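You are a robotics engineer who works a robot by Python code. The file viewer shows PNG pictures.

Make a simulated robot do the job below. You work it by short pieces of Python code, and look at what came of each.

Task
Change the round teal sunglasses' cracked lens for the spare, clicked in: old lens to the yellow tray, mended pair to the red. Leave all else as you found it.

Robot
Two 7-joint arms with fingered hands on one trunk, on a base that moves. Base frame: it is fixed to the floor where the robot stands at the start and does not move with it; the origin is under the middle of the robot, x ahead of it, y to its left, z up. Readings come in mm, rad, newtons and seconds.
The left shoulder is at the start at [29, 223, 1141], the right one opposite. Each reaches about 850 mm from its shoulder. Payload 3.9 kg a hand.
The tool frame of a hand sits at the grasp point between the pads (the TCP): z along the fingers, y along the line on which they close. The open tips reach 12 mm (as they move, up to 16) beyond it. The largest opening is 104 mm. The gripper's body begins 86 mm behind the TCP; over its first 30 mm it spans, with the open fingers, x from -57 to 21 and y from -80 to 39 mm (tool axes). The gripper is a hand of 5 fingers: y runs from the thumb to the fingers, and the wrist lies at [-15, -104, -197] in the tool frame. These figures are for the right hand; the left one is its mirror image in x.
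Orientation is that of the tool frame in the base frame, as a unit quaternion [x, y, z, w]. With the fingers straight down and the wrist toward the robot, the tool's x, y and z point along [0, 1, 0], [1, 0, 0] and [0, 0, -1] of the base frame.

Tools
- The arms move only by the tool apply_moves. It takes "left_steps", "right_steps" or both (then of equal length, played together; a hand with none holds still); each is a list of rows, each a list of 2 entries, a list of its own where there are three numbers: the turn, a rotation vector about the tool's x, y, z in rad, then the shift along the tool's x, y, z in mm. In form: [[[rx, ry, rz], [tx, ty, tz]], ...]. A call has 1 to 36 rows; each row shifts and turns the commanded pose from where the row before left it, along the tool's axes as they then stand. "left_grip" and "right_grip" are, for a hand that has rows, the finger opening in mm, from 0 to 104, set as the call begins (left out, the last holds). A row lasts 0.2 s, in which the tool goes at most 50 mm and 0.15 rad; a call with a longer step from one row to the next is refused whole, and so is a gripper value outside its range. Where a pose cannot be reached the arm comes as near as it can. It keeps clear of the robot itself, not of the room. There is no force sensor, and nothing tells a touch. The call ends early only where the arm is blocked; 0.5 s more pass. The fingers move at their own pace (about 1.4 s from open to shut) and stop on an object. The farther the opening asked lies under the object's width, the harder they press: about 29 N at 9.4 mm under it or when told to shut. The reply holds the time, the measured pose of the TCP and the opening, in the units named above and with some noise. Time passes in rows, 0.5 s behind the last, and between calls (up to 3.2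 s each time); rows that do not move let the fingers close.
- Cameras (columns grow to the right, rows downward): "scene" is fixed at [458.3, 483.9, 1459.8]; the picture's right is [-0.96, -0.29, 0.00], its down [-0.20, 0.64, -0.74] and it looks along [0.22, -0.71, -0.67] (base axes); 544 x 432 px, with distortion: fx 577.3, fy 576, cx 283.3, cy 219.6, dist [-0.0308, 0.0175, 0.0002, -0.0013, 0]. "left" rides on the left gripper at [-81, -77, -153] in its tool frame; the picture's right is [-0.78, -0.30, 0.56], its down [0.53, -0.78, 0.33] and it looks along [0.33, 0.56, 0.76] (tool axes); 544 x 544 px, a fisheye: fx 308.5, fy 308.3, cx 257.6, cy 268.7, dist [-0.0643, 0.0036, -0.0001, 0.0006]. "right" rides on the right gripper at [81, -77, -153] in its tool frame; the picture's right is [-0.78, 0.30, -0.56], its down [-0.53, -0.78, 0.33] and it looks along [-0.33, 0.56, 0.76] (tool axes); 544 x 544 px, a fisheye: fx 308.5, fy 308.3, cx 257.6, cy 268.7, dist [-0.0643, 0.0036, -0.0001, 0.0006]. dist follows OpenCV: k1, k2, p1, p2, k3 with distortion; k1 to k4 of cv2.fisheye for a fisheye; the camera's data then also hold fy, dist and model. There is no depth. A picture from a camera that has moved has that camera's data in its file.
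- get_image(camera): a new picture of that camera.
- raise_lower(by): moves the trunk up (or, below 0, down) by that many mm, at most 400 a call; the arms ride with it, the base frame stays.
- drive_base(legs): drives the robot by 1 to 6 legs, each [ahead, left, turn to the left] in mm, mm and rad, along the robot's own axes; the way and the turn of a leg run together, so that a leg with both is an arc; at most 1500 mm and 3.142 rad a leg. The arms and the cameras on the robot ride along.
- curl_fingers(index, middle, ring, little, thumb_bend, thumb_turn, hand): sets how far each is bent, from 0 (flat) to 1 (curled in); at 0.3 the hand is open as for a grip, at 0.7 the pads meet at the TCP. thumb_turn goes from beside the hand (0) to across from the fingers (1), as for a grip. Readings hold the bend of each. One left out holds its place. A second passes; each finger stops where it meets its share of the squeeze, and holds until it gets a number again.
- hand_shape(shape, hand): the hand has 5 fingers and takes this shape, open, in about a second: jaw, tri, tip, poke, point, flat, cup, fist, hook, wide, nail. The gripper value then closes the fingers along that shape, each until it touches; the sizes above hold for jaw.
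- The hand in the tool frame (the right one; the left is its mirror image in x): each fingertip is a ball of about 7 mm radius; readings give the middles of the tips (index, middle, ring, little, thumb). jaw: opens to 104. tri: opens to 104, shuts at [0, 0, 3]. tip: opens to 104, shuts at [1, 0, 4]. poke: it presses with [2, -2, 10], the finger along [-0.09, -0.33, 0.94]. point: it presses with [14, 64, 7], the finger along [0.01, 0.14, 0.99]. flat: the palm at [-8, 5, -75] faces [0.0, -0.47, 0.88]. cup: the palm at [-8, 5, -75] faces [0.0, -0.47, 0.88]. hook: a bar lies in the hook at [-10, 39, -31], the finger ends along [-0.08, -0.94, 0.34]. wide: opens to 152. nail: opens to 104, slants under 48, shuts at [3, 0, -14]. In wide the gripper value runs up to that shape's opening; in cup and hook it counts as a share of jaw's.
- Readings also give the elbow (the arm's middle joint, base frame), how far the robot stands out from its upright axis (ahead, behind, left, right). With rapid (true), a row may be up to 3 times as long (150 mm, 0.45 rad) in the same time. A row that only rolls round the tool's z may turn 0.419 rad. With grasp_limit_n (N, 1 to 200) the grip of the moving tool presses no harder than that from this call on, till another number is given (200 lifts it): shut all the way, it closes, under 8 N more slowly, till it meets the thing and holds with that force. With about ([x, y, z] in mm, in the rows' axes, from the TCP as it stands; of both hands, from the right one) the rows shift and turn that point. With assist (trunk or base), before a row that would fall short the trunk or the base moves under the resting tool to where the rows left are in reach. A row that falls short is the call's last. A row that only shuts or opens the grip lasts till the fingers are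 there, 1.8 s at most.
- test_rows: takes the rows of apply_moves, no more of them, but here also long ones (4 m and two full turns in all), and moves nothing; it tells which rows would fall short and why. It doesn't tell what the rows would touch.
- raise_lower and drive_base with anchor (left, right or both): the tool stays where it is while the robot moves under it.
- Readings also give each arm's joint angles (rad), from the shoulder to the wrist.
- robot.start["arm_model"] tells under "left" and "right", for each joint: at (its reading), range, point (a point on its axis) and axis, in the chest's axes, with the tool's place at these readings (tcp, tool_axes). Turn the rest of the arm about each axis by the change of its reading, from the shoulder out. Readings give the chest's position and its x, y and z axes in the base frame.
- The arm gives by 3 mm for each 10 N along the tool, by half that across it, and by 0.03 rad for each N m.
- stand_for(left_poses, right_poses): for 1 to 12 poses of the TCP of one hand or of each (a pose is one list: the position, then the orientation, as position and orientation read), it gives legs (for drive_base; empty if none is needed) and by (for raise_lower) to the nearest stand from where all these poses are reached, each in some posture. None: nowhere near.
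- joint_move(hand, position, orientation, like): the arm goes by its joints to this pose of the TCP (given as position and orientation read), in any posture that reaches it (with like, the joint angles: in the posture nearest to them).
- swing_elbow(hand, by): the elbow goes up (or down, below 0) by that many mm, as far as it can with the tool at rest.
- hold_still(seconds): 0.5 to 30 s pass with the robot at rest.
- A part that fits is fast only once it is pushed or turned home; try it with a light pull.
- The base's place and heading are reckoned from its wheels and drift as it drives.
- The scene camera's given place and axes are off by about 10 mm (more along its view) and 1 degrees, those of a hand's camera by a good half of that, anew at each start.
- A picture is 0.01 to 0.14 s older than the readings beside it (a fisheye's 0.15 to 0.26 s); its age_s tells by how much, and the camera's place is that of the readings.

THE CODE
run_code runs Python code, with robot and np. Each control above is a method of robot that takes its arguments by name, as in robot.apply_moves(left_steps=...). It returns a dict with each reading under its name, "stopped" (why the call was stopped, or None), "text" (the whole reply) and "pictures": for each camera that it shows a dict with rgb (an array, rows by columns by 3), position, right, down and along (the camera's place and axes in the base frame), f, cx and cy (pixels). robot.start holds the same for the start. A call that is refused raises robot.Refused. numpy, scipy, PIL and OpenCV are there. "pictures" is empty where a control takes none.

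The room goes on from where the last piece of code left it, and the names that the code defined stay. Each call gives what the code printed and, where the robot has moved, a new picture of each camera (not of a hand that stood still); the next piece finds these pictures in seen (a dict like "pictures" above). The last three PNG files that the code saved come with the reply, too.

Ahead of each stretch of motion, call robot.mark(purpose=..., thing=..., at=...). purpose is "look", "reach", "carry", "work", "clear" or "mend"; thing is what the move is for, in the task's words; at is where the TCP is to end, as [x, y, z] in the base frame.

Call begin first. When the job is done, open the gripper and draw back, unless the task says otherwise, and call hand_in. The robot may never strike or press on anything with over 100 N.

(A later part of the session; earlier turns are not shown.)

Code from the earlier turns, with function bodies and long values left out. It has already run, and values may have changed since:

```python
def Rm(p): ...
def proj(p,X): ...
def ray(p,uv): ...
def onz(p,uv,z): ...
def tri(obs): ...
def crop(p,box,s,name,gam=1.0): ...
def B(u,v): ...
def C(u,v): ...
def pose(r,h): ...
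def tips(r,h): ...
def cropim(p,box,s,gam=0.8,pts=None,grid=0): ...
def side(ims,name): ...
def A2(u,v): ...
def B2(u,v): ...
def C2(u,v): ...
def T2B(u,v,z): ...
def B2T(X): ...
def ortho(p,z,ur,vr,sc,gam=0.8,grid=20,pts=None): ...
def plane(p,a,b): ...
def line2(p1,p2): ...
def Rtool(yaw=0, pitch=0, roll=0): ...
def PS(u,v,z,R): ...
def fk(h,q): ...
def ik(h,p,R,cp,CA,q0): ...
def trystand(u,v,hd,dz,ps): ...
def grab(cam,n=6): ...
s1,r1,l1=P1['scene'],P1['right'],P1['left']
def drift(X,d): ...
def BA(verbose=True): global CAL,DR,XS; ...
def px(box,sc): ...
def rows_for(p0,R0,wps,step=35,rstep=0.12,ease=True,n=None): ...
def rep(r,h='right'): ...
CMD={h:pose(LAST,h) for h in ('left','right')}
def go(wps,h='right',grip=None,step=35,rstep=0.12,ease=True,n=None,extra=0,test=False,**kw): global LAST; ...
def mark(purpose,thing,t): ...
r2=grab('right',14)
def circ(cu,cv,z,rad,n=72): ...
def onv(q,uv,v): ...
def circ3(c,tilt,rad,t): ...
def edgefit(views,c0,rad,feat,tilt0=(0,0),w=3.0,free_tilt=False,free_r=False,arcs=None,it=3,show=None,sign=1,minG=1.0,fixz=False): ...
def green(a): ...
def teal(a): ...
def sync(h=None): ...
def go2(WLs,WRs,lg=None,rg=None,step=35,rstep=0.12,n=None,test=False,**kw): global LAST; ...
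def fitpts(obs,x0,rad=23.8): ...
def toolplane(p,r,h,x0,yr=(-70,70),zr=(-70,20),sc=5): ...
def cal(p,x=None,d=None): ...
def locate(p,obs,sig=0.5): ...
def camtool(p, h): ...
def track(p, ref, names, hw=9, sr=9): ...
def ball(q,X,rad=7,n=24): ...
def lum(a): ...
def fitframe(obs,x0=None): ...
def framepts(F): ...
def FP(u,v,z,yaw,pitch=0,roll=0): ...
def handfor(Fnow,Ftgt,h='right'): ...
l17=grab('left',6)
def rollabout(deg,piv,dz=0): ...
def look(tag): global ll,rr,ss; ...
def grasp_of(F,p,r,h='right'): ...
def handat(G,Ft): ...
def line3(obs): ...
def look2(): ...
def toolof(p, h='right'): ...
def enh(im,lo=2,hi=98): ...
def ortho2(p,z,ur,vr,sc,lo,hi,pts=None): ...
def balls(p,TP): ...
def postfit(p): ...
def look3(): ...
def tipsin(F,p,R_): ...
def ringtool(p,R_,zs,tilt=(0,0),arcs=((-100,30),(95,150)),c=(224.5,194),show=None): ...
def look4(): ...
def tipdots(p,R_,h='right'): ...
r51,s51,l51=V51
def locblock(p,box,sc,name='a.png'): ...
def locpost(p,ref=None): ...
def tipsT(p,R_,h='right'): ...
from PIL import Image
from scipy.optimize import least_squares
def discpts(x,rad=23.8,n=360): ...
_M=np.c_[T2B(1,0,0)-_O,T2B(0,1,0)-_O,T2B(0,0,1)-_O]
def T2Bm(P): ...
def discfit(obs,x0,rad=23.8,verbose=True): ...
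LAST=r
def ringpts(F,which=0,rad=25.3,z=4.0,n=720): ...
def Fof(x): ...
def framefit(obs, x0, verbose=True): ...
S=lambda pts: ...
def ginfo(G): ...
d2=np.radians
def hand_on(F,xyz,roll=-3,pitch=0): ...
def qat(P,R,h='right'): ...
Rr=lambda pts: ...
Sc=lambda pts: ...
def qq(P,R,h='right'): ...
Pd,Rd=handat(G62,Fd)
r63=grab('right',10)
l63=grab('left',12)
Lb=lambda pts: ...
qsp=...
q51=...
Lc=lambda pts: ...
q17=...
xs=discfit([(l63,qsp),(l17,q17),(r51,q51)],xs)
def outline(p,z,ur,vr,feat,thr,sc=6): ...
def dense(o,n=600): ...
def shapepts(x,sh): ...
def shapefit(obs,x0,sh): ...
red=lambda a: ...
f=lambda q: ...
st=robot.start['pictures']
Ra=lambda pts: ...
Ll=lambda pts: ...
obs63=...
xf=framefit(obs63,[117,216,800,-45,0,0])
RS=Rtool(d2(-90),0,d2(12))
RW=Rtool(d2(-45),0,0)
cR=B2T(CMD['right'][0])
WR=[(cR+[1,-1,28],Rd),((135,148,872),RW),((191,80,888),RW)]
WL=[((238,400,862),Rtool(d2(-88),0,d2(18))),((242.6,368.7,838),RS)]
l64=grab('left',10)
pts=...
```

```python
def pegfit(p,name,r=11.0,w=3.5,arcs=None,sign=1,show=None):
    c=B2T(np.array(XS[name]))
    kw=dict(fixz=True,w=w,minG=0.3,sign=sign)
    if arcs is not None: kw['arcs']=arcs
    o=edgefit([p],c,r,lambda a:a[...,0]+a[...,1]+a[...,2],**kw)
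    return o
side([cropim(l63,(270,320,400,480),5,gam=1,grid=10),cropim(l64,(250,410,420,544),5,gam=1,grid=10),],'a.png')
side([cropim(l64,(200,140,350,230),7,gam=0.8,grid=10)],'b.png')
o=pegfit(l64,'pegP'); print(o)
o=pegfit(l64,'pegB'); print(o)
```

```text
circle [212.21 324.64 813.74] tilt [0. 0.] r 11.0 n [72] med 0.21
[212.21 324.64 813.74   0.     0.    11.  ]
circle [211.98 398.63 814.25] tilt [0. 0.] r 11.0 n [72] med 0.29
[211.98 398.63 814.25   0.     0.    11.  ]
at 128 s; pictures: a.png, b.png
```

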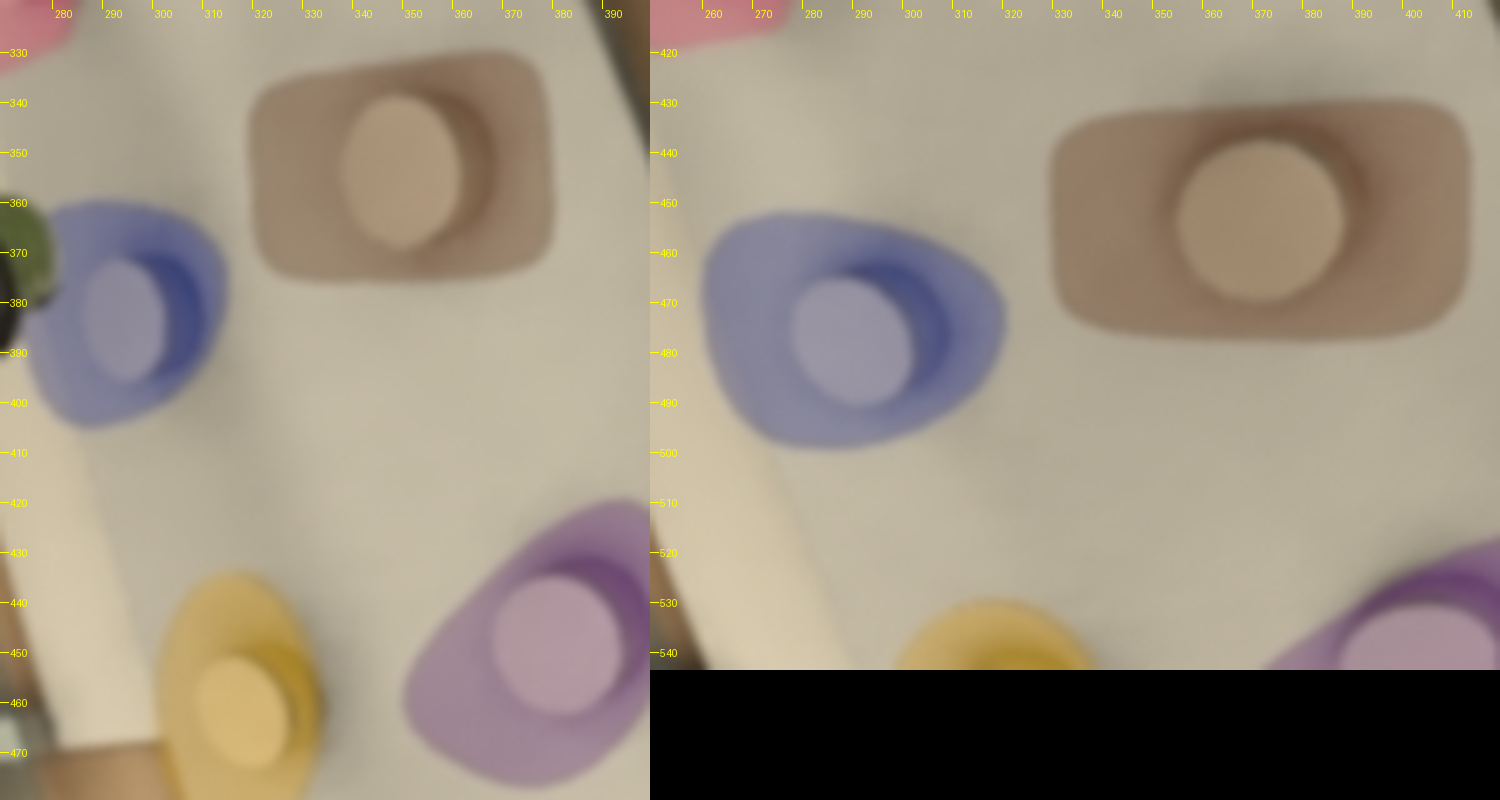

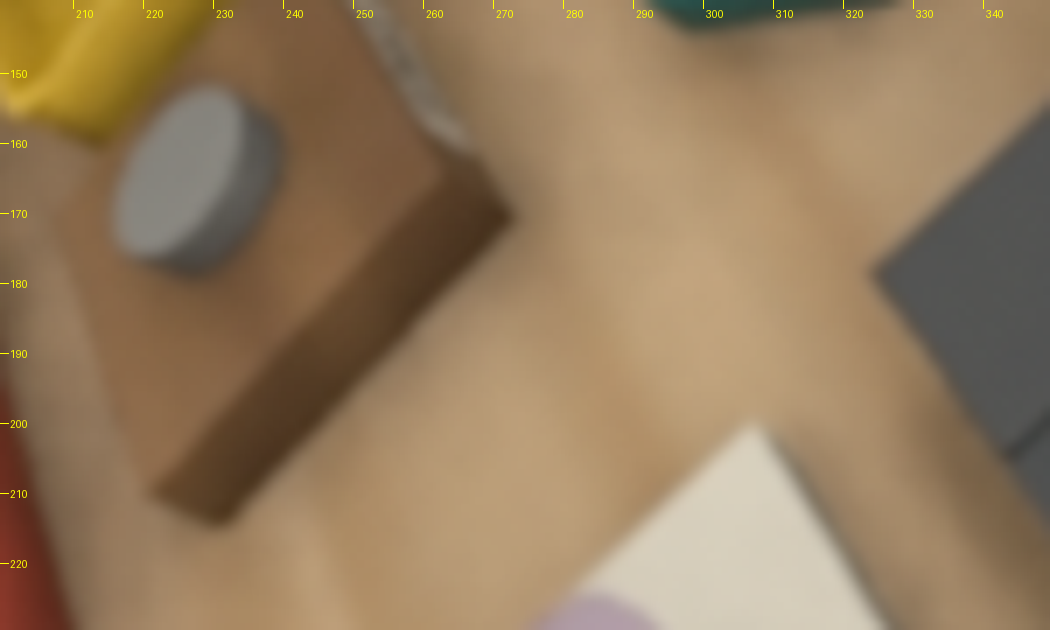

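```python
XS['pegBr']=T2B(211,472,814.2); XS['pegB2']=T2B(278,472,814.2)
for k in ('pegBr','pegB2'):
    o=pegfit(l63,k); XS[k]=T2B(*o[:3])
import io,contextlib
def quiet(f,*a,**k):
    with contextlib.redirect_stdout(io.StringIO()): return f(*a,**k)
def locsheet(p,names=('pegP','pegB','pegBr','pegB2'),extra=None,ref=None):
    p.pop('fix',None); o={}
    for k in names:
        c=quiet(pegfit,p,k); o[k]=proj(cal(p),T2B(*c[:3])[None])[0]
    if ref is not None:
        o.update(track(p,ref,['sheet1','mat1','blockf_low','blockc_low'],hw=7,sr=7))
    if extra: o.update(extra)
    locate(p,o); print(list(o)); return o
Lb2=lambda x,y:np.array([x/7+200-.5,y/7+140-.5])
o=locsheet(l64,extra={'sheet1':Lb2(753,418),'mat1':Lb2(868,272),'ped':Lb2(179,172),'blockf_low':Lb2(222,529),'blockc_low':Lb2(516,215)})
print(tipsT(l64,LAST,'left').round(1))
La=lambda pts:np.array([(x/5+190-.5,y/5+220-.5) for x,y in pts])
q64=La([(485,407),(540,428),(568,500),(552,585),(510,665),(450,715),(350,706),(320,640),(330,560),(370,485),(425,430)])
xs=discfit([(l63,qsp),(l17,q17),(r51,q51),(l64,q64)],xs)
discfit([(l64,q64)],xs)
tp=proj(cal(l64),T2Bm(tipsT(l64,LAST,'left')))
side([cropim(l64,(200,250,320,410),6,gam=0.7,grid=10,pts=tp)],'a.png')
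print(B2T(toolof(l64,'left')[0]))
```

```text
circle [212.32 472.72 814.2 ] tilt [0. 0.] r 11.0 n [72] med 0.29
circle [278.44 471.65 814.2 ] tilt [0. 0.] r 11.0 n [70] med 0.21
fix [ 0.24  0.06 -0.22] [0.98 0.32 0.52] rms 0.51
['pegP', 'pegB', 'pegBr', 'pegB2', 'sheet1', 'mat1', 'ped', 'blockf_low', 'blockc_low']
[[242.3 336.  834.8]
 [241.  371.8 887. ]
 [242.6 402.6 836.2]]
c [244.5 368.8 814. ] n [-0.05 -0.29  0.96] tilt 16.9 low [241.  346.3 807.1] high [248.1 391.3 820.9] rms 0.4
c [242.6 370.1 816.2] n [-0.04 -0.3   0.95] tilt 17.4 low [239.5 347.6 809.1] high [245.8 392.6 823.3] rms 0.22
[241.65 367.89 839.79]
at 128 s; pictures: a.png
```

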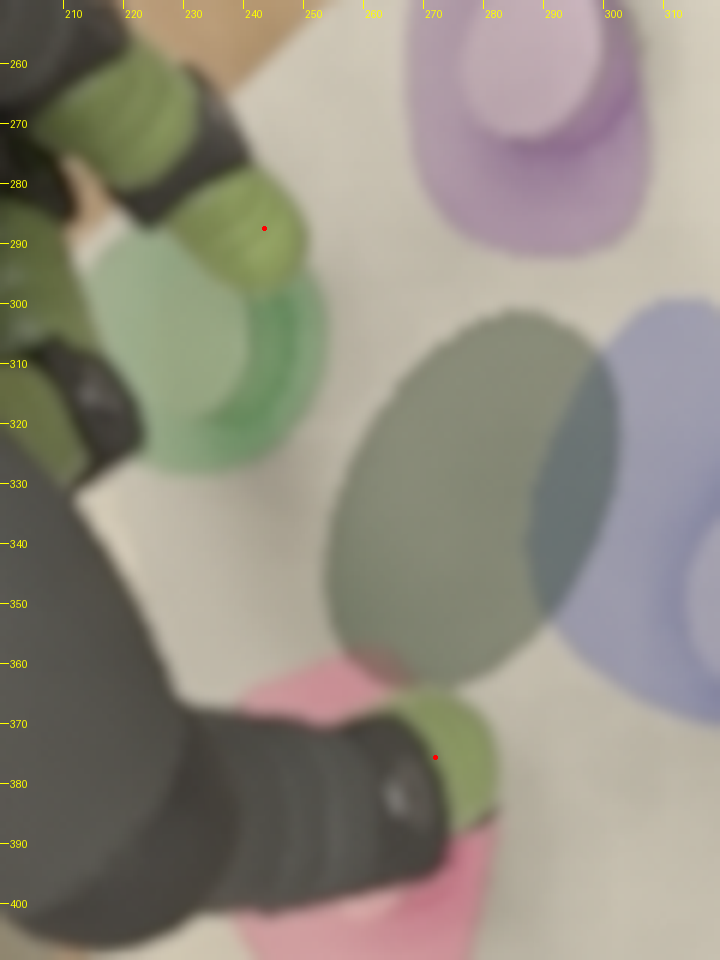

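```python
cL=B2T(CMD['left'][0]); tg=cL+np.array([0.7,-0.5,-22.8]); print(tg)
mark('reach','spare lens',tg)
r=go([(tg+[0,0,10],RS),(tg,RS)],h='left',n=5)
l65=grab('left',8)
o=locsheet(l65,ref=l64)
print(tipsT(l65,LAST,'left').round(1))
def lookL(p,x=None):
    tp=proj(cal(p),T2Bm(tipsT(p,LAST,'left')))
    if x is not None: tp=np.r_[tp,proj(cal(p),T2Bm(discpts(x,23.8,24)[0]))]
    side([cropim(p,(170,220,350,410),5,gam=0.75,grid=10,pts=tp),cropim(grab('scene',4),(30,350,140,432),6,gam=0.8,grid=10)],'a.png')
lookL(l65,xs)
```

```text
[243.3 368.2 815.2]
stopped None | t 129.5 left T [241.07 367.77 817.9 ] yaw -90.1 z [0.21, 0.001, -0.978] open 49.1 elbow [ 79. 730. 929.] q [0.806, 0.461, -0.742, 1.649, 0.932, -1.237, -0.499]
  tips [[0.2, 32.0, 4.6], [9.1, -3.5, -47.3], [24.6, -7.8, -55.9], [35.8, -8.8, -62.0], [-0.2, -33.9, 2.9]] bend [0.5, 0.93, 0.95, 0.96, 0.51, 1.0]
  err [-2.23 -0.43  2.7 ] rot [ 0.14 -0.05 -0.09]
fix [ 0.24  0.05 -0.31] [-0.41 -0.49 -0.78] rms 0.5
['pegP', 'pegB', 'pegBr', 'pegB2', 'sheet1', 'mat1', 'blockf_low', 'blockc_low']
[[244.2 336.4 813.5]
 [242.  371.6 866.4]
 [243.7 402.3 815.6]]
at 130 s; pictures: scene, left, a.png
```

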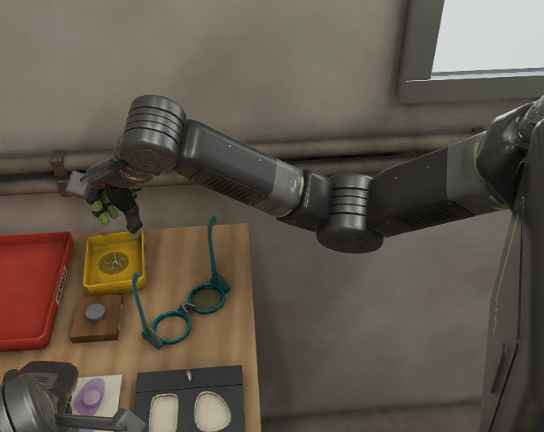

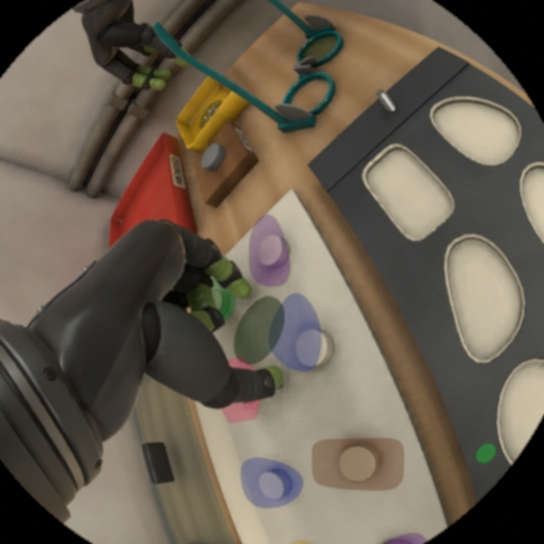

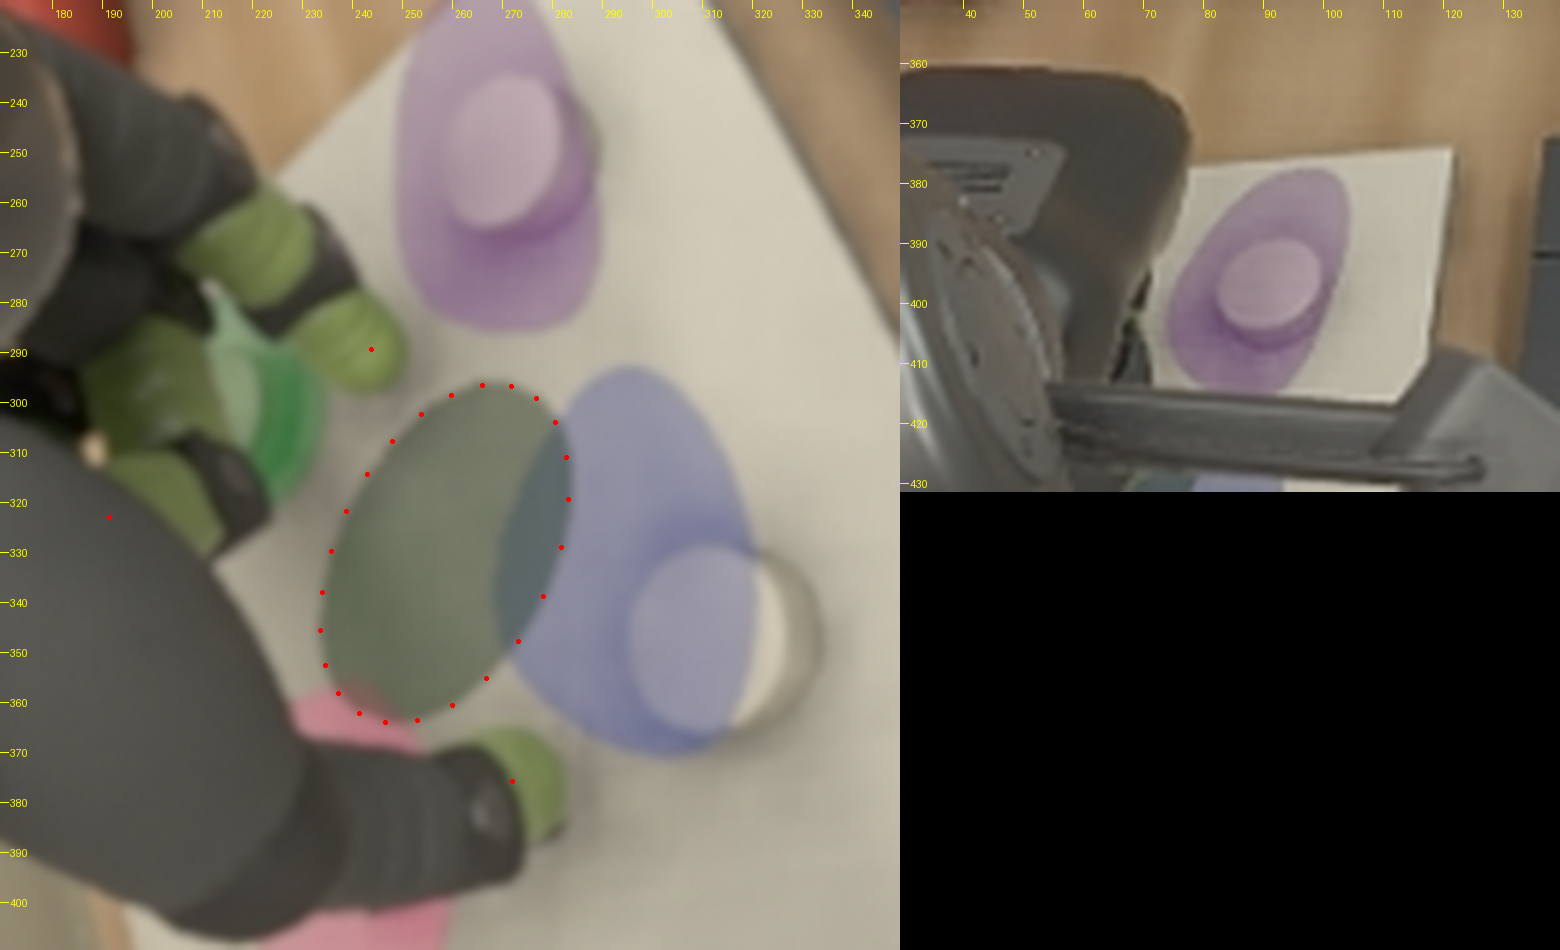

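```python
cL=B2T(CMD['left'][0]); tg=cL+np.array([0,-0.4,-2.6])
r=go([(tg,RS)],h='left',n=1,ease=False)
r=go([(tg,RS)],h='left',n=1,ease=False,grip=0,grasp_limit_n=3)
l66=grab('left',8)
o=locsheet(l66,ref=l64)
print(tipsT(l66,LAST,'left').round(1))
lookL(l66,xs)
```

```text
stopped None | t 130.2 left T [241.23 367.38 817.7 ] yaw -89.9 z [0.211, -0.0, -0.977] open 50.9 elbow [ 79. 730. 929.] q [0.805, 0.459, -0.742, 1.648, 0.929, -1.234, -0.499]
  tips [[0.2, 32.0, 4.6], [9.1, -3.5, -47.3], [24.6, -7.8, -55.9], [35.8, -8.8, -62.0], [-0.2, -33.9, 2.9]] bend [0.5, 0.93, 0.95, 0.96, 0.5, 1.0]
  err [-2.07 -0.42  5.1 ] rot [ 0.02 -0.18  0.11]
stopped None | t 131.0 left T [242.15 366.98 819.8 ] yaw -90.1 z [0.211, -0.001, -0.977] open 44.6 elbow [ 81. 732. 934.] q [0.806, 0.457, -0.742, 1.646, 0.93, -1.234, -0.501]
  tips [[-0.6, 28.7, 3.9], [9.1, -3.5, -47.3], [24.6, -7.8, -55.9], [35.8, -8.8, -62.0], [1.5, -31.2, 3.3]] bend [0.53, 0.93, 0.95, 0.96, 0.53, 1.0]
  err [-1.15 -0.82  7.2 ] rot [ 0.05 -0.18 -0.11]
fix [ 0.24  0.02 -0.22] [0.58 0.43 0.9 ] rms 0.47
['pegP', 'pegB', 'pegBr', 'pegB2', 'sheet1', 'mat1', 'blockf_low', 'blockc_low']
[[242.5 339.1 812.8]
 [241.2 371.  865.1]
 [244.6 398.9 814.1]]
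at 131 s; pictures: scene, left, a.png
```

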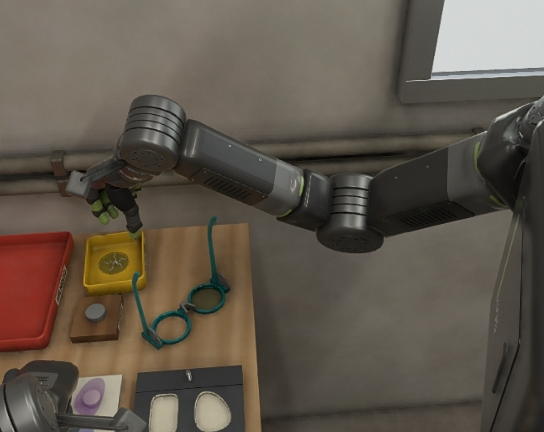

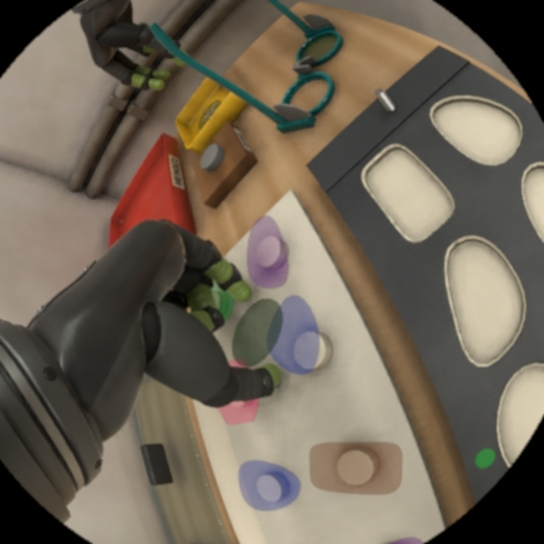

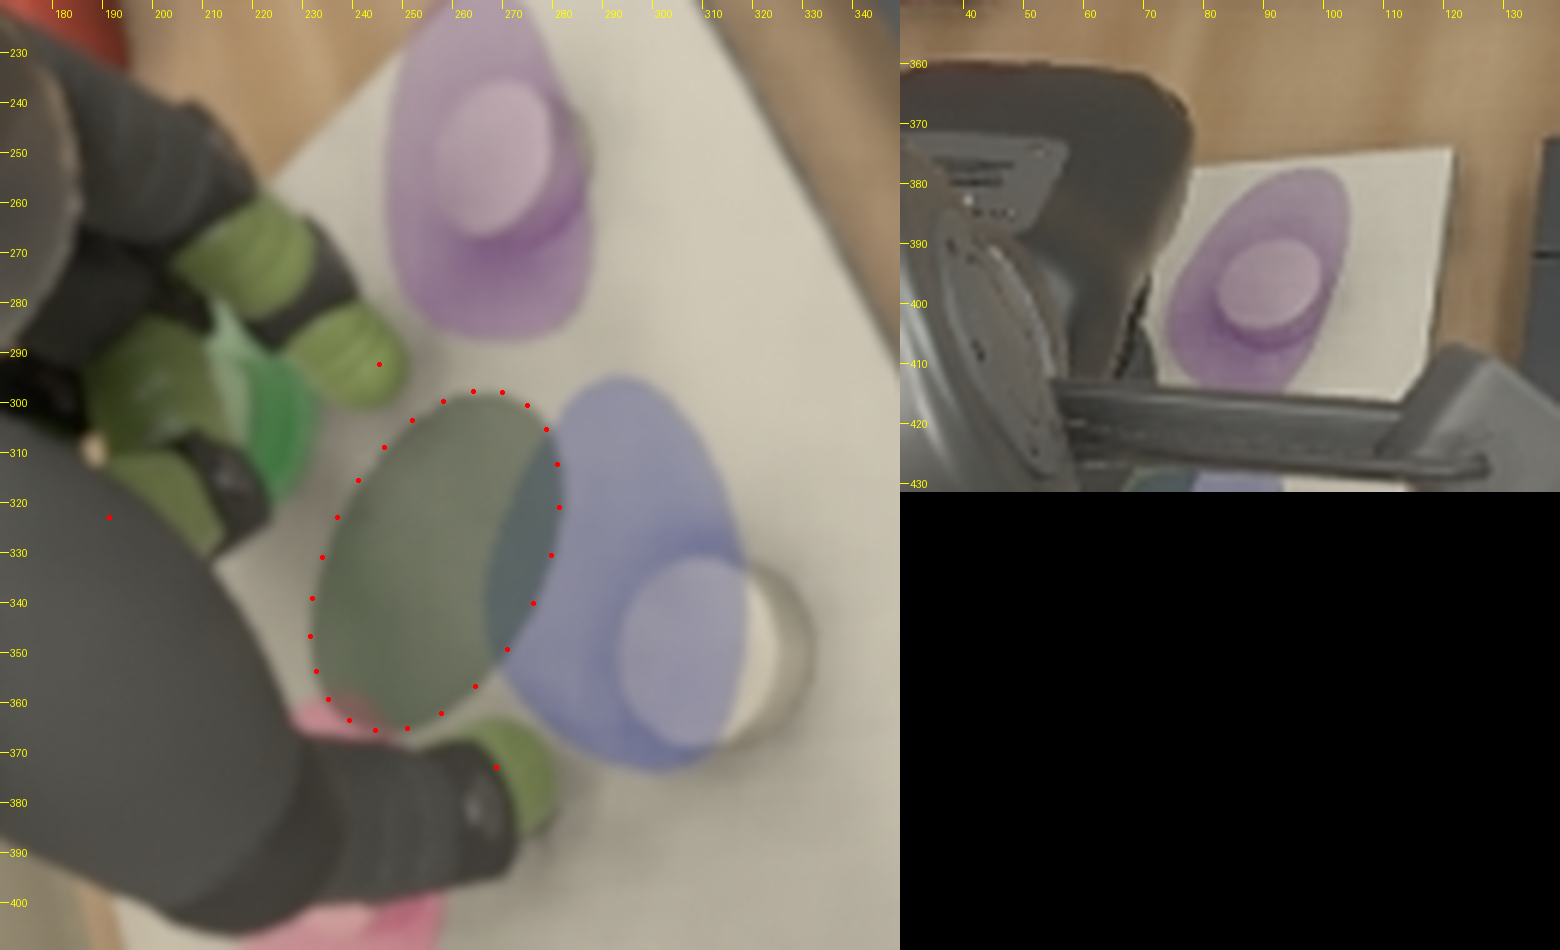

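```python
cL=B2T(CMD['left'][0]); tg=cL+np.array([0,0,3.4])
r=go([(tg,RS)],h='left',n=2,ease=False,extra=2,grip=0)
l67=grab('left',8)
o=locsheet(l67,ref=l64)
print(tipsT(l67,LAST,'left').round(1))
lookL(l67,xs)
```

```text
stopped None | t 132.3 left T [242.81 367.24 819.7 ] yaw -90.1 z [0.21, 0.003, -0.978] open 24.1 elbow [ 84. 727. 929.] q [0.808, 0.457, -0.742, 1.644, 0.932, -1.237, -0.501]
  tips [[-0.4, 13.9, 3.2], [8.2, -4.9, -49.5], [25.4, -7.0, -58.0], [35.6, -7.9, -64.0], [0.4, -20.0, 2.7]] bend [0.64, 0.94, 0.96, 0.97, 0.59, 1.0]
  err [-0.49 -0.56  3.7 ] rot [ 0.25 -0.02 -0.08]
fix [ 0.23 -0.01 -0.25] [1.13 0.22 1.07] rms 0.37
['pegP', 'pegB', 'pegBr', 'pegB2', 'sheet1', 'mat1', 'blockf_low', 'blockc_low']
[[243.4 354.  813.5]
 [240.8 372.4 867. ]
 [244.3 387.9 814.4]]
at 133 s; pictures: scene, left, a.png
```

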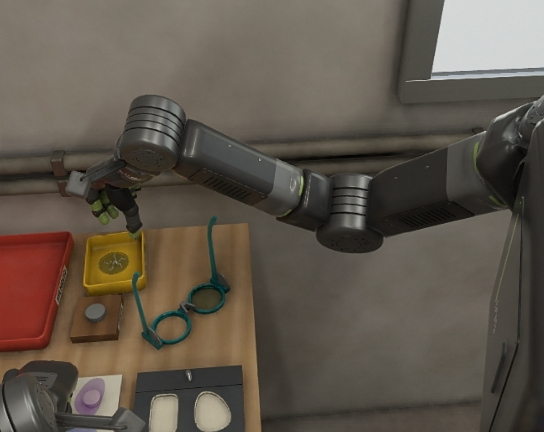

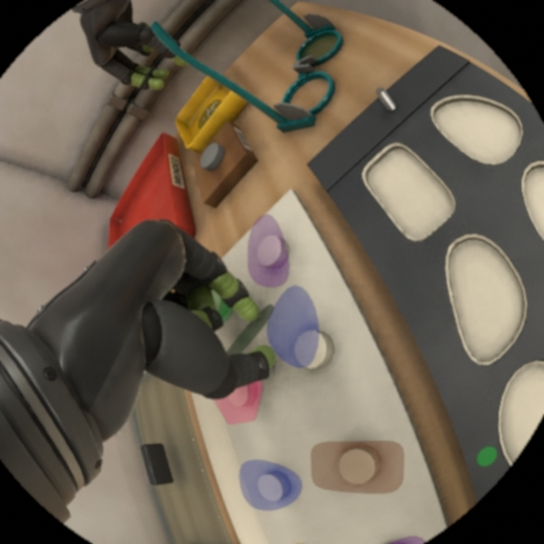

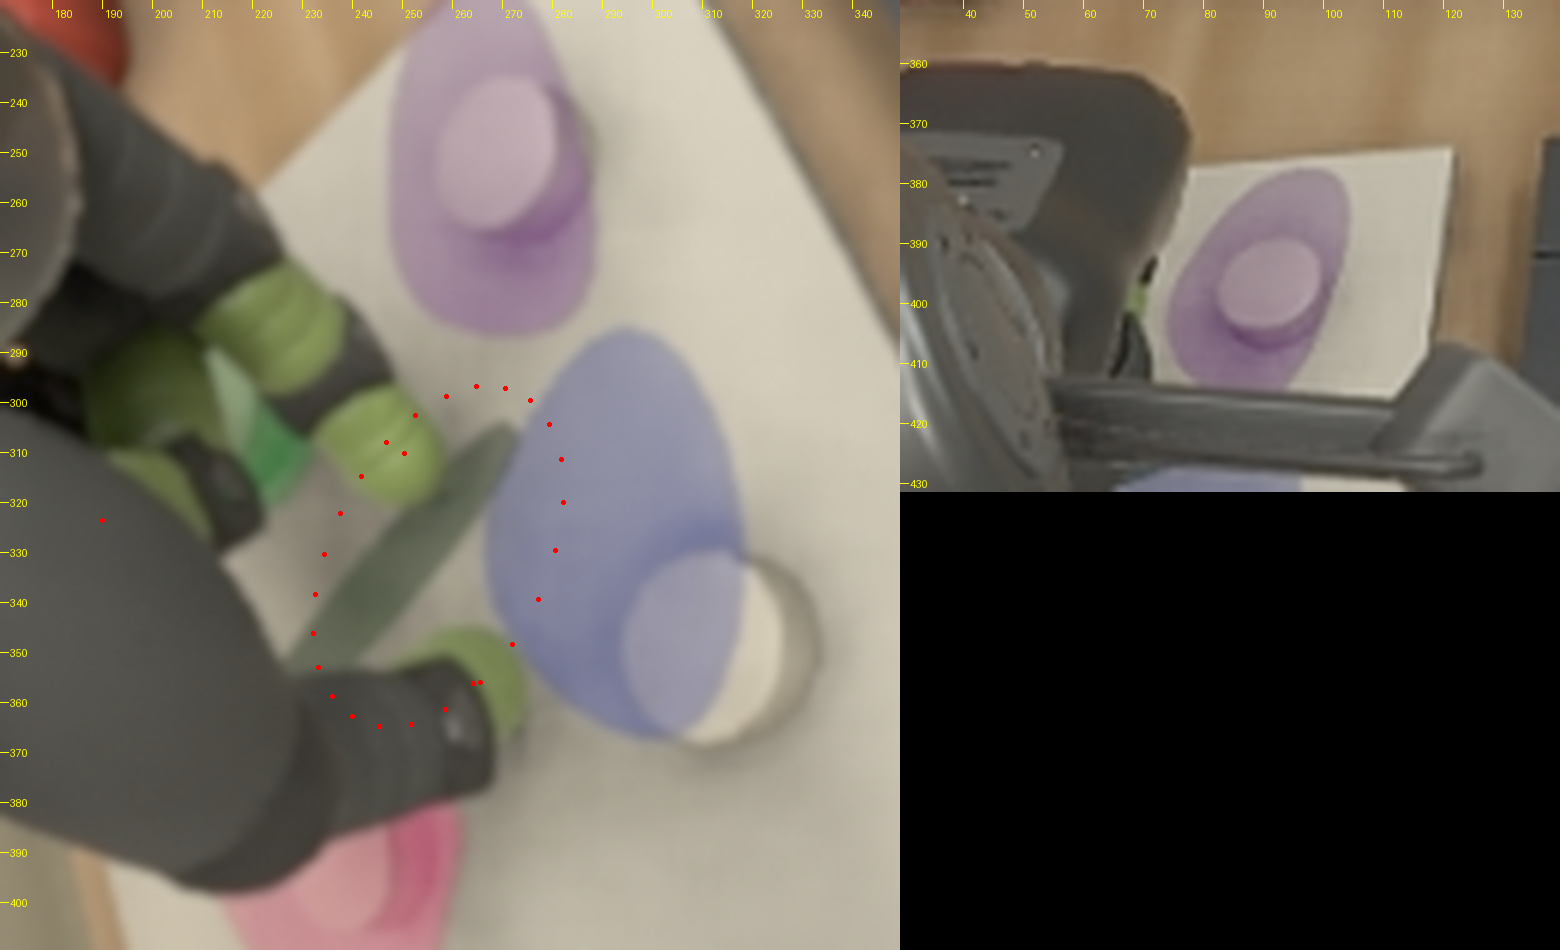

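```python
l67=grab('left',10)
o=locsheet(l67,ref=l64)
rr=robot.get_image(camera='left'); print(rr['text'][:600])
side([cropim(l67,(205,280,295,380),9,gam=0.6,grid=10)],'a.png')
```

```text
fix [ 0.22 -0.   -0.25] [1.14 0.26 1.06] rms 0.38
['pegP', 'pegB', 'pegBr', 'pegB2', 'sheet1', 'mat1', 'blockf_low', 'blockc_low']
taken
at 133 s; pictures: a.png
```

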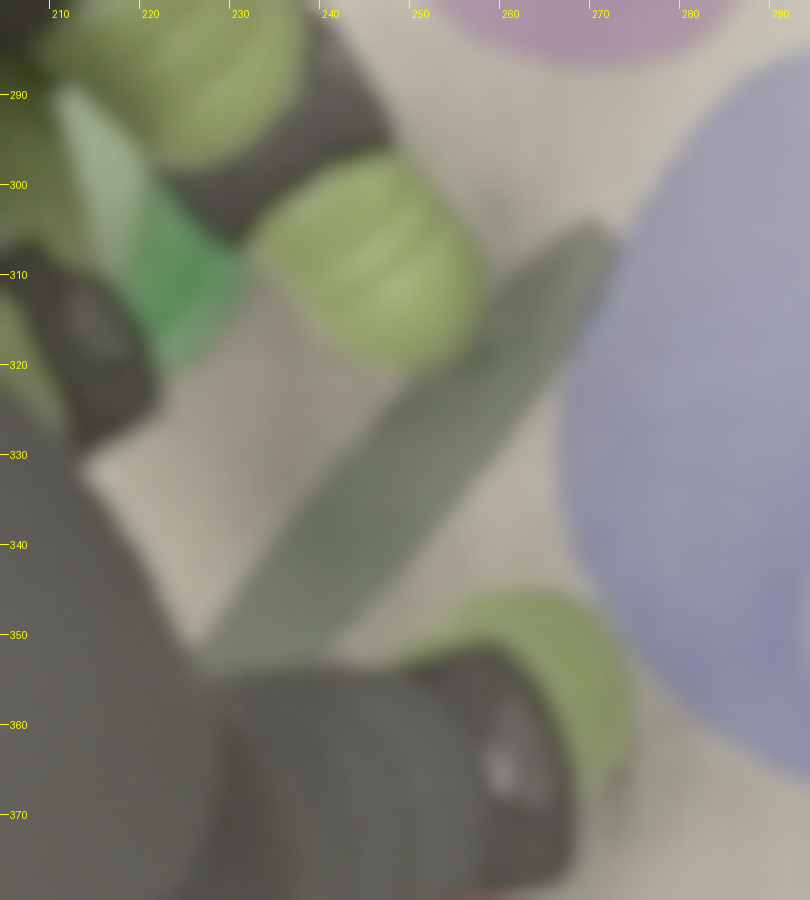

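```python
q=np.array([(x/9+205-.5,y/9+280-.5) for x,y in [(592,218),(620,245),(600,310),(520,425),(420,555),(335,650),(200,650),(260,555),(340,455),(400,385),(500,285),(550,237)]])
for a in (35,50,70):
    x=discfit([(l67,q)],[243,370,823,d2(a),0])
print(tipsT(l67,LAST,'left').round(1))
```

```text
c [240.2 374.8 827.1] n [ 0.07 -0.69  0.72] tilt 43.8 low [242.  357.7 810.6] high [238.3 391.8 843.5] rms 0.23
c [240.2 374.8 827.1] n [ 0.07 -0.69  0.72] tilt 43.8 low [242.  357.7 810.6] high [238.3 391.8 843.5] rms 0.23
c [240.  375.6 826.4] n [ 0.29 -0.83  0.48] tilt 61.6 low [243.7 364.9 805.4] high [236.3 386.3 847.3] rms 0.23
[[243.5 354.1 813.5]
 [240.8 372.4 867. ]
 [244.3 387.9 814.4]]
at 133 s; pictures: none, as the robot has not moved
```

```python
cL=B2T(CMD['left'][0]); tg=cL+np.array([-1.5,0,18.5])
mark('reach','spare lens',tg)
r=go([(tg,RS)],h='left',n=6,grip=25)
l68=grab('left',8)
o=locsheet(l68,ref=l64)
print(tipsT(l68,LAST,'left').round(1))
side([cropim(l68,(205,260,325,390),7,gam=0.6,grid=10)],'a.png')
```

```text
stopped None | t 134.3 left T [240.3  367.23 837.3 ] yaw -90.1 z [0.21, 0.003, -0.978] open 24.1 elbow [ 85. 728. 937.] q [0.834, 0.461, -0.735, 1.674, 0.942, -1.279, -0.475]
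  tips [[-0.2, 19.7, 4.0], [8.6, -3.5, -47.3], [25.2, -6.2, -55.1], [37.4, -8.3, -61.8], [0.4, -20.8, 2.4]] bend [0.59, 0.93, 0.95, 0.96, 0.6, 1.0]
  err [-1.5  -0.57  2.8 ] rot [ 0.25 -0.02 -0.08]
fix [ 0.24 -0.07 -0.17] [0.86 0.81 0.44] rms 0.35
['pegP', 'pegB', 'pegBr', 'pegB2', 'sheet1', 'mat1', 'blockf_low', 'blockc_low']
[[241.8 348.3 830.2]
 [239.6 371.  882.4]
 [242.2 388.7 832.2]]
at 134 s; pictures: scene, left, a.png
```

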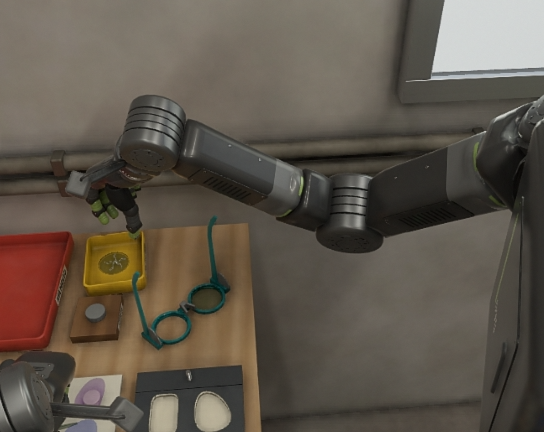

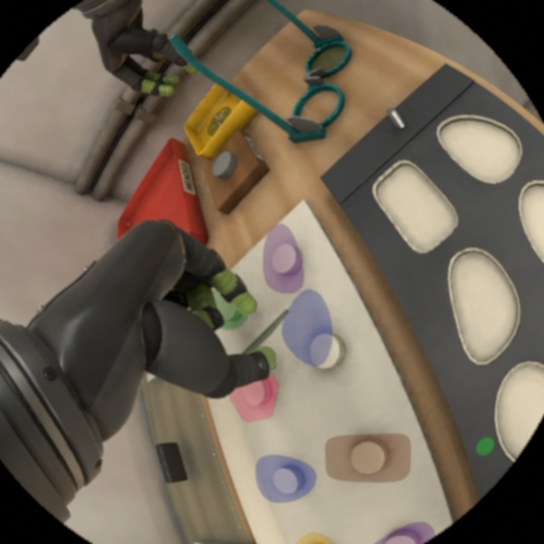

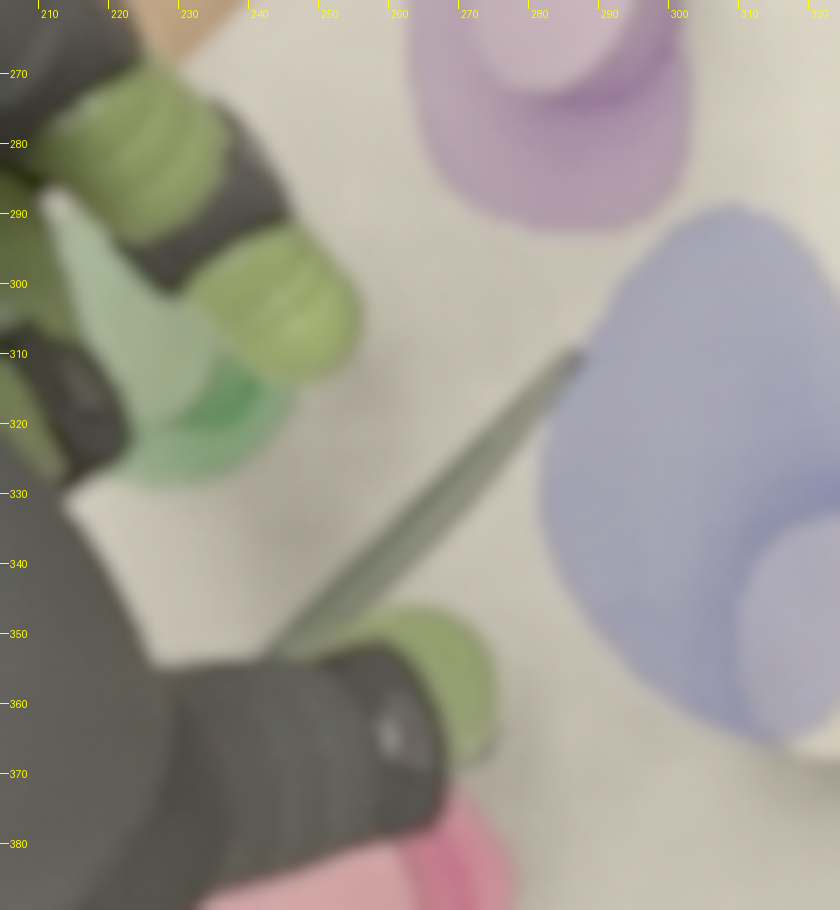

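```python
q68=np.array([(x/7+205-.5,y/7+260-.5) for x,y in [(575,347),(583,362),(500,460),(400,568),(320,645),(268,645),(350,555),(450,455),(530,378)]])
def discfit2(obs,x0,zlow=None,rad=23.8):
    cs=[(cal(p),np.asarray(q,float)) for p,q in obs]
    def f(x):
        P,_=discpts(x,rad,720); out=[]
        for c,q in cs:
            uv=proj(c,T2Bm(P)); d=np.linalg.norm(uv[None]-q[:,None],axis=2); out.append(d.min(1))
        if zlow is not None: out.append([(P[:,2].min()-zlow)*1.0])
        return np.concatenate(out)
    s=least_squares(f,x0,x_scale=[1,1,1,.05,.05]); P,n=discpts(s.x,rad)
    print('c',s.x[:3].round(1),'n',n.round(2),'tilt',np.degrees(np.arccos(abs(n[2]))).round(1),'low',P[P[:,2].argmin()].round(1),'high',P[P[:,2].argmax()].round(1),'rms',np.sqrt(np.mean(s.fun**2)).round(2))
    return s.x
for x0 in ([242,373,825,d2(52),0.1],[242,375,826,d2(60),0.3],[242,373,825,d2(48),0.0]):
    discfit2([(l68,q68)],x0,804.8); x=discfit2([(l68,q68),(l67,q)],x0,804.8)
```

```text
c [244.1 370.5 823.8] n [ 0.08 -0.79  0.61] tilt 52.5 low [245.7 356.1 804.9] high [242.6 384.9 842.7] rms 0.23
c [245.6 369.8 820.6] n [ 0.06 -0.73  0.68] tilt 47.2 low [246.6 353.6 803.1] high [244.5 385.9 838. ] rms 2.41
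c [242.4 372.1 825.7] n [ 0.19 -0.86  0.48] tilt 61.6 low [244.7 361.  804.8] high [240.1 383.2 846.6] rms 0.2
c [241.8 374.4 825.1] n [ 0.28 -0.83  0.48] tilt 61.5 low [245.2 363.6 804.2] high [238.4 385.2 846. ] rms 1.74
c [243.9 370.5 823.7] n [ 0.08 -0.79  0.61] tilt 52.5 low [245.5 356.1 804.8] high [242.4 384.9 842.6] rms 0.21
c [245.4 369.7 820.5] n [ 0.06 -0.73  0.68] tilt 47.3 low [246.4 353.6 803.1] high [244.3 385.8 838. ] rms 2.41
at 134 s; pictures: none, as the robot has not moved
```

```python
cL=B2T(CMD['left'][0]); tg=cL+np.array([0.7,-4,3.0])
r=go([(tg,RS)],h='left',n=3,ease=False,grip=0,extra=3,grasp_limit_n=10)
l69=grab('left',8)
o=locsheet(l69,ref=l64)
print(tipsT(l69,LAST,'left').round(1))
side([cropim(l69,(205,260,325,390),7,gam=0.6,grid=10)],'a.png')
```

```text
stopped None | t 135.9 left T [243.33 362.89 838.8 ] yaw -90.1 z [0.21, 0.003, -0.978] open 0.8 elbow [ 88. 723. 932.] q [0.846, 0.449, -0.737, 1.663, 0.941, -1.285, -0.471]
  tips [[-3.3, 4.0, 3.9], [9.0, -4.2, -52.0], [23.9, -7.0, -59.9], [36.3, -8.6, -64.8], [-0.3, -9.8, 1.6]] bend [0.7, 0.96, 0.98, 0.99, 0.68, 1.0]
  err [ 0.83 -0.91  1.3 ] rot [ 0.25 -0.02 -0.08]
fix [ 0.22 -0.06 -0.23] [1.55 0.33 0.41] rms 0.43
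['pegP', 'pegB', 'pegBr', 'pegB2', 'sheet1', 'mat1', 'blockf_low', 'blockc_low']
[[240.1 359.6 833.3]
 [240.5 367.3 890.7]
 [242.6 373.4 836.4]]
at 137 s; pictures: scene, left, a.png
```

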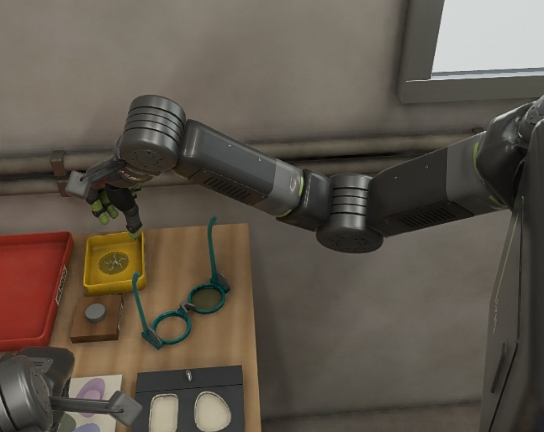

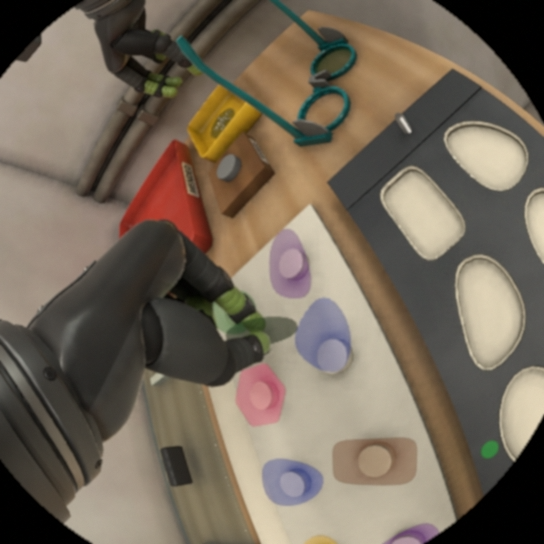

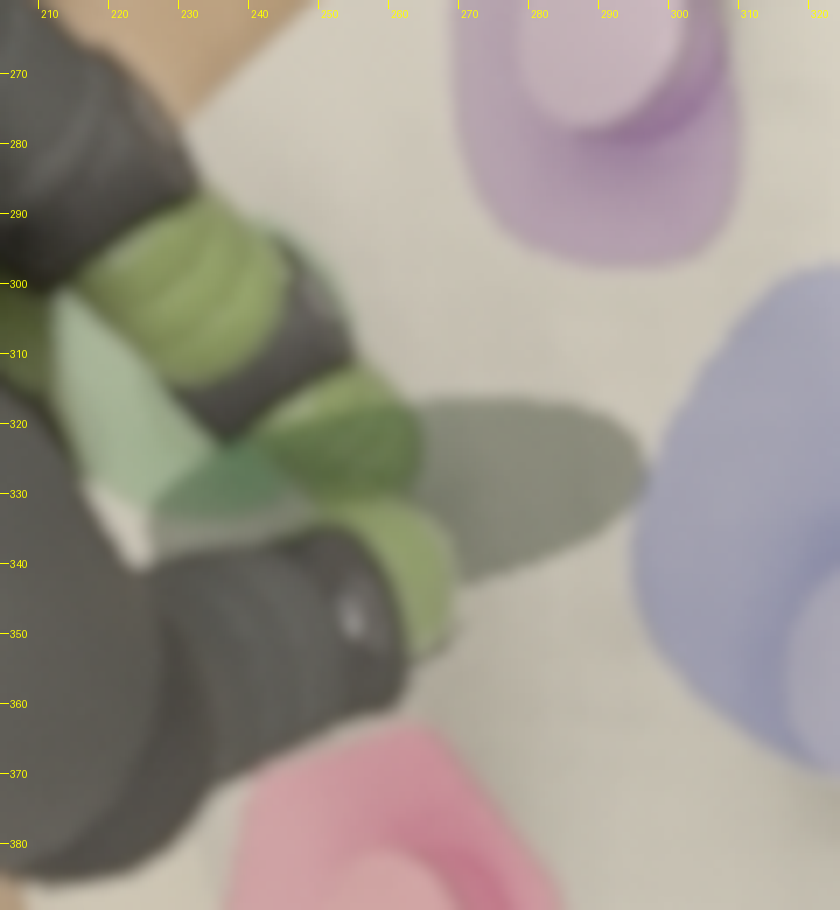

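```python
l69=grab('left',12); o=locsheet(l69,ref=l64); s69=grab('scene',8); r69=grab('right',8)
side([cropim(l69,(215,300,305,360),11,gam=0.6,grid=10),cropim(s69,(40,370,120,432),10,gam=0.7,grid=10)],'a.png')
q69=np.array([(x/7+205-.5,y/7+260-.5) for x,y in [(420,399),(500,395),(580,402),(632,435),(649,475),(620,515),(550,555),(460,587),(340,410),(250,438),(185,470),(148,515)]])
for x0 in ([243,366,828,d2(85),0.1],[243,366,828,d2(100),-0.1]):
    xh=discfit([(l69,q69)],x0)
    xh=discfit2([(l69,q69)],xh,805.5)
```

```text
fix [ 0.21 -0.06 -0.23] [1.56 0.33 0.41] rms 0.44
['pegP', 'pegB', 'pegBr', 'pegB2', 'sheet1', 'mat1', 'blockf_low', 'blockc_low']
c [243.5 365.9 830.3] n [-0.12 -0.99 -0.11] tilt 83.7 low [243.9 368.5 806.6] high [243.1 363.3 854. ] rms 0.24
c [244.3 365.3 829.3] n [-0.12 -0.99 -0.11] tilt 83.4 low [244.8 368.  805.6] high [243.9 362.6 852.9] rms 0.26
c [243.5 365.9 830.3] n [-0.12 -0.99 -0.11] tilt 83.7 low [243.9 368.5 806.6] high [243.1 363.3 854. ] rms 0.24
c [244.3 365.3 829.3] n [-0.12 -0.99 -0.11] tilt 83.4 low [244.8 368.  805.6] high [243.9 362.6 852.9] rms 0.26
at 137 s; pictures: a.png
```

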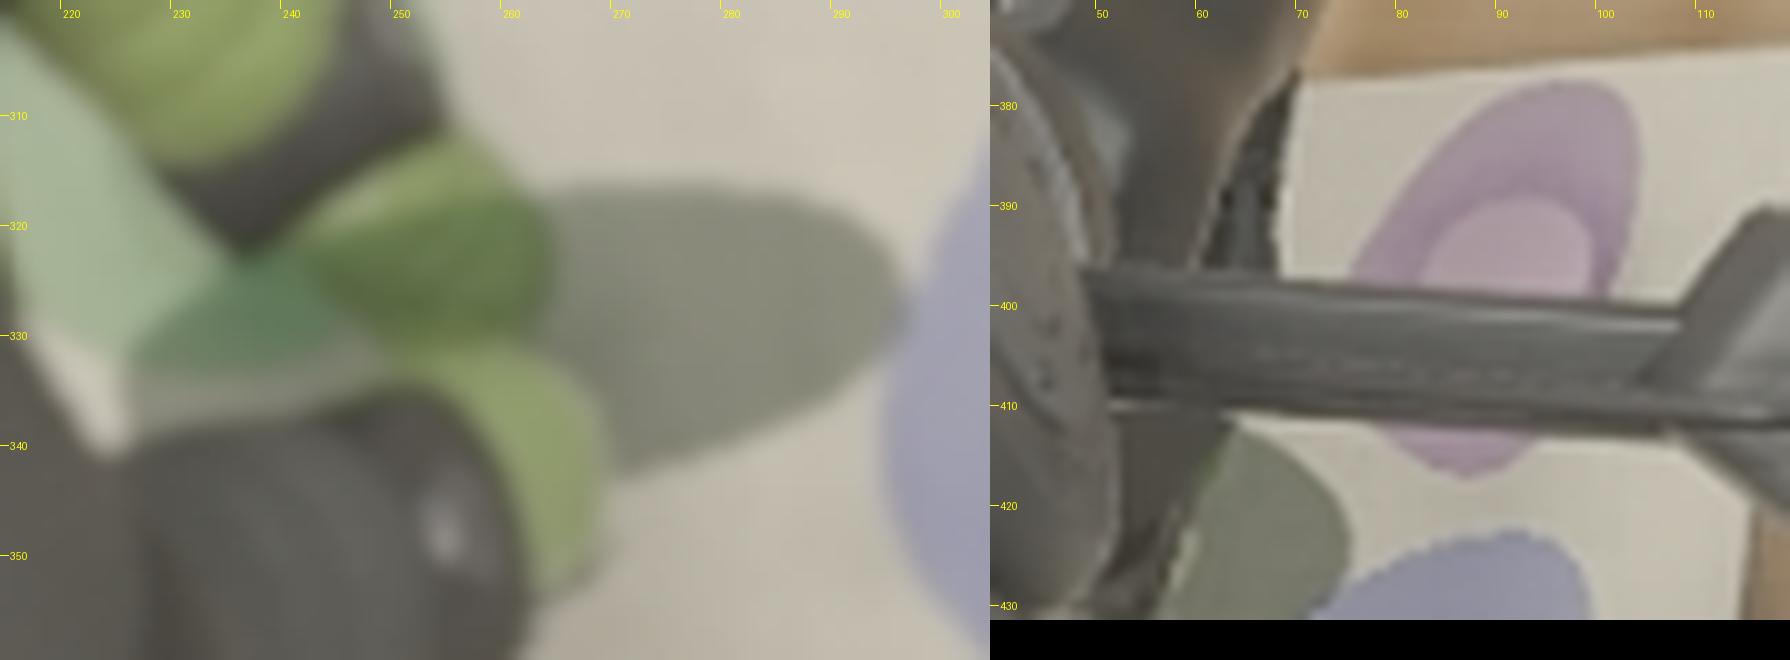

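```python
Pt,Rt=toolof(l69,'left')
_,nh=discpts(xh); 
ct=Rt.T@(T2B(*xh[:3])-Pt); nt=Rt.T@(_M@nh); print('lens in tool',ct.round(1),nt.round(3), 'TCP',B2T(Pt).round(1))
def laypose(F,theta,roll,low,ct=ct,nt=nt,rl=22.3):
    th=d2(theta); n=np.array([np.sin(th),0,np.cos(th)]); e=np.array([-np.cos(th),0,np.sin(th)]); y=np.array([0,1.,0])
    up=np.cos(d2(roll))*e-np.sin(d2(roll))*y      # direction of -tool z in lens plane
    a=-np.array([0,0,1.]); a=a-(a@nt)*nt; a/=np.linalg.norm(a)
    A=np.c_[nt,a,np.cross(nt,a)]; B=np.c_[n,up,np.cross(n,up)]
    Rf=B@A.T; c=np.array(low,float)+rl*e
    return B2T(F[0]+F[1]@(c-Rf@ct)),F[1]@Rf
Ff=FP(118.1,217.3,800,-45.1,0,0)
for th,ro in ((72,28),(66,28),(75,25)):
    P,R=laypose(Ff,th,ro,(18.5,0,3.5))
    Rf=Ff[1].T@R; Pf=Ff[1].T@(T2B(*P)-Ff[0])
    print(th,ro,P.round(1),qq(P,R,'left'))
    for nm,q in (('cam',(-81,-77,-153)),('wrist',(15,-104,-197)),('littlePIP',(53,25,-45)),('palm',(58,39,-86)),('palm2',(58,10,-116)),('corner',(-24,-80,-86)),('thumb',(-0.3,-9.8,2))):
        print('   ',nm,(Pf+Rf@np.array(q,float)).round(0))
```

```text
lens in tool [-0.6 -2.8 10.3] [-0.14  0.99  0.08] TCP [242.8 362.5 839.4]
72 28 [122.6 207.1 834.5] (array([ 0.61, -0.12, -1.28,  1.53, -0.54, -1.6 ,  0.88]), 0.048, array([ -1., 555., 897.]))
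    cam [ -90. -154.   94.]
    wrist [-156.  -92.  155.]
    littlePIP [  2.  24. 103.]
    palm [ -1.  10. 144.]
    palm2 [-37.  -6. 156.]
    corner [-85. -72.  60.]
    thumb [ 2. -4. 29.]
66 28 [120.3 209.4 833.5] (array([ 0.58, -0.1 , -1.32,  1.55, -0.65, -1.56,  0.97]), 0.052, array([ -5., 566., 889.]))
    cam [ -99. -154.   82.]
    wrist [-171.  -92.  136.]
    littlePIP [ -8.  24. 100.]
    palm [-15.  10. 141.]
    palm2 [-53.  -6. 149.]
    corner [-90. -72.  49.]
    thumb [-0. -4. 27.]
75 25 [124.  206.4 835.1] (array([ 0.6 , -0.12, -1.23,  1.55, -0.47, -1.58,  0.84]), 0.046, array([ -1., 556., 897.]))
    cam [ -87. -148.  107.]
    wrist [-149.  -83.  168.]
    littlePIP [  8.  28. 102.]
    palm [  7.  16. 144.]
    palm2 [-29.   1. 158.]
    corner [-83. -69.  69.]
    thumb [ 4. -4. 30.]
at 137 s; pictures: none, as the robot has not moved
```

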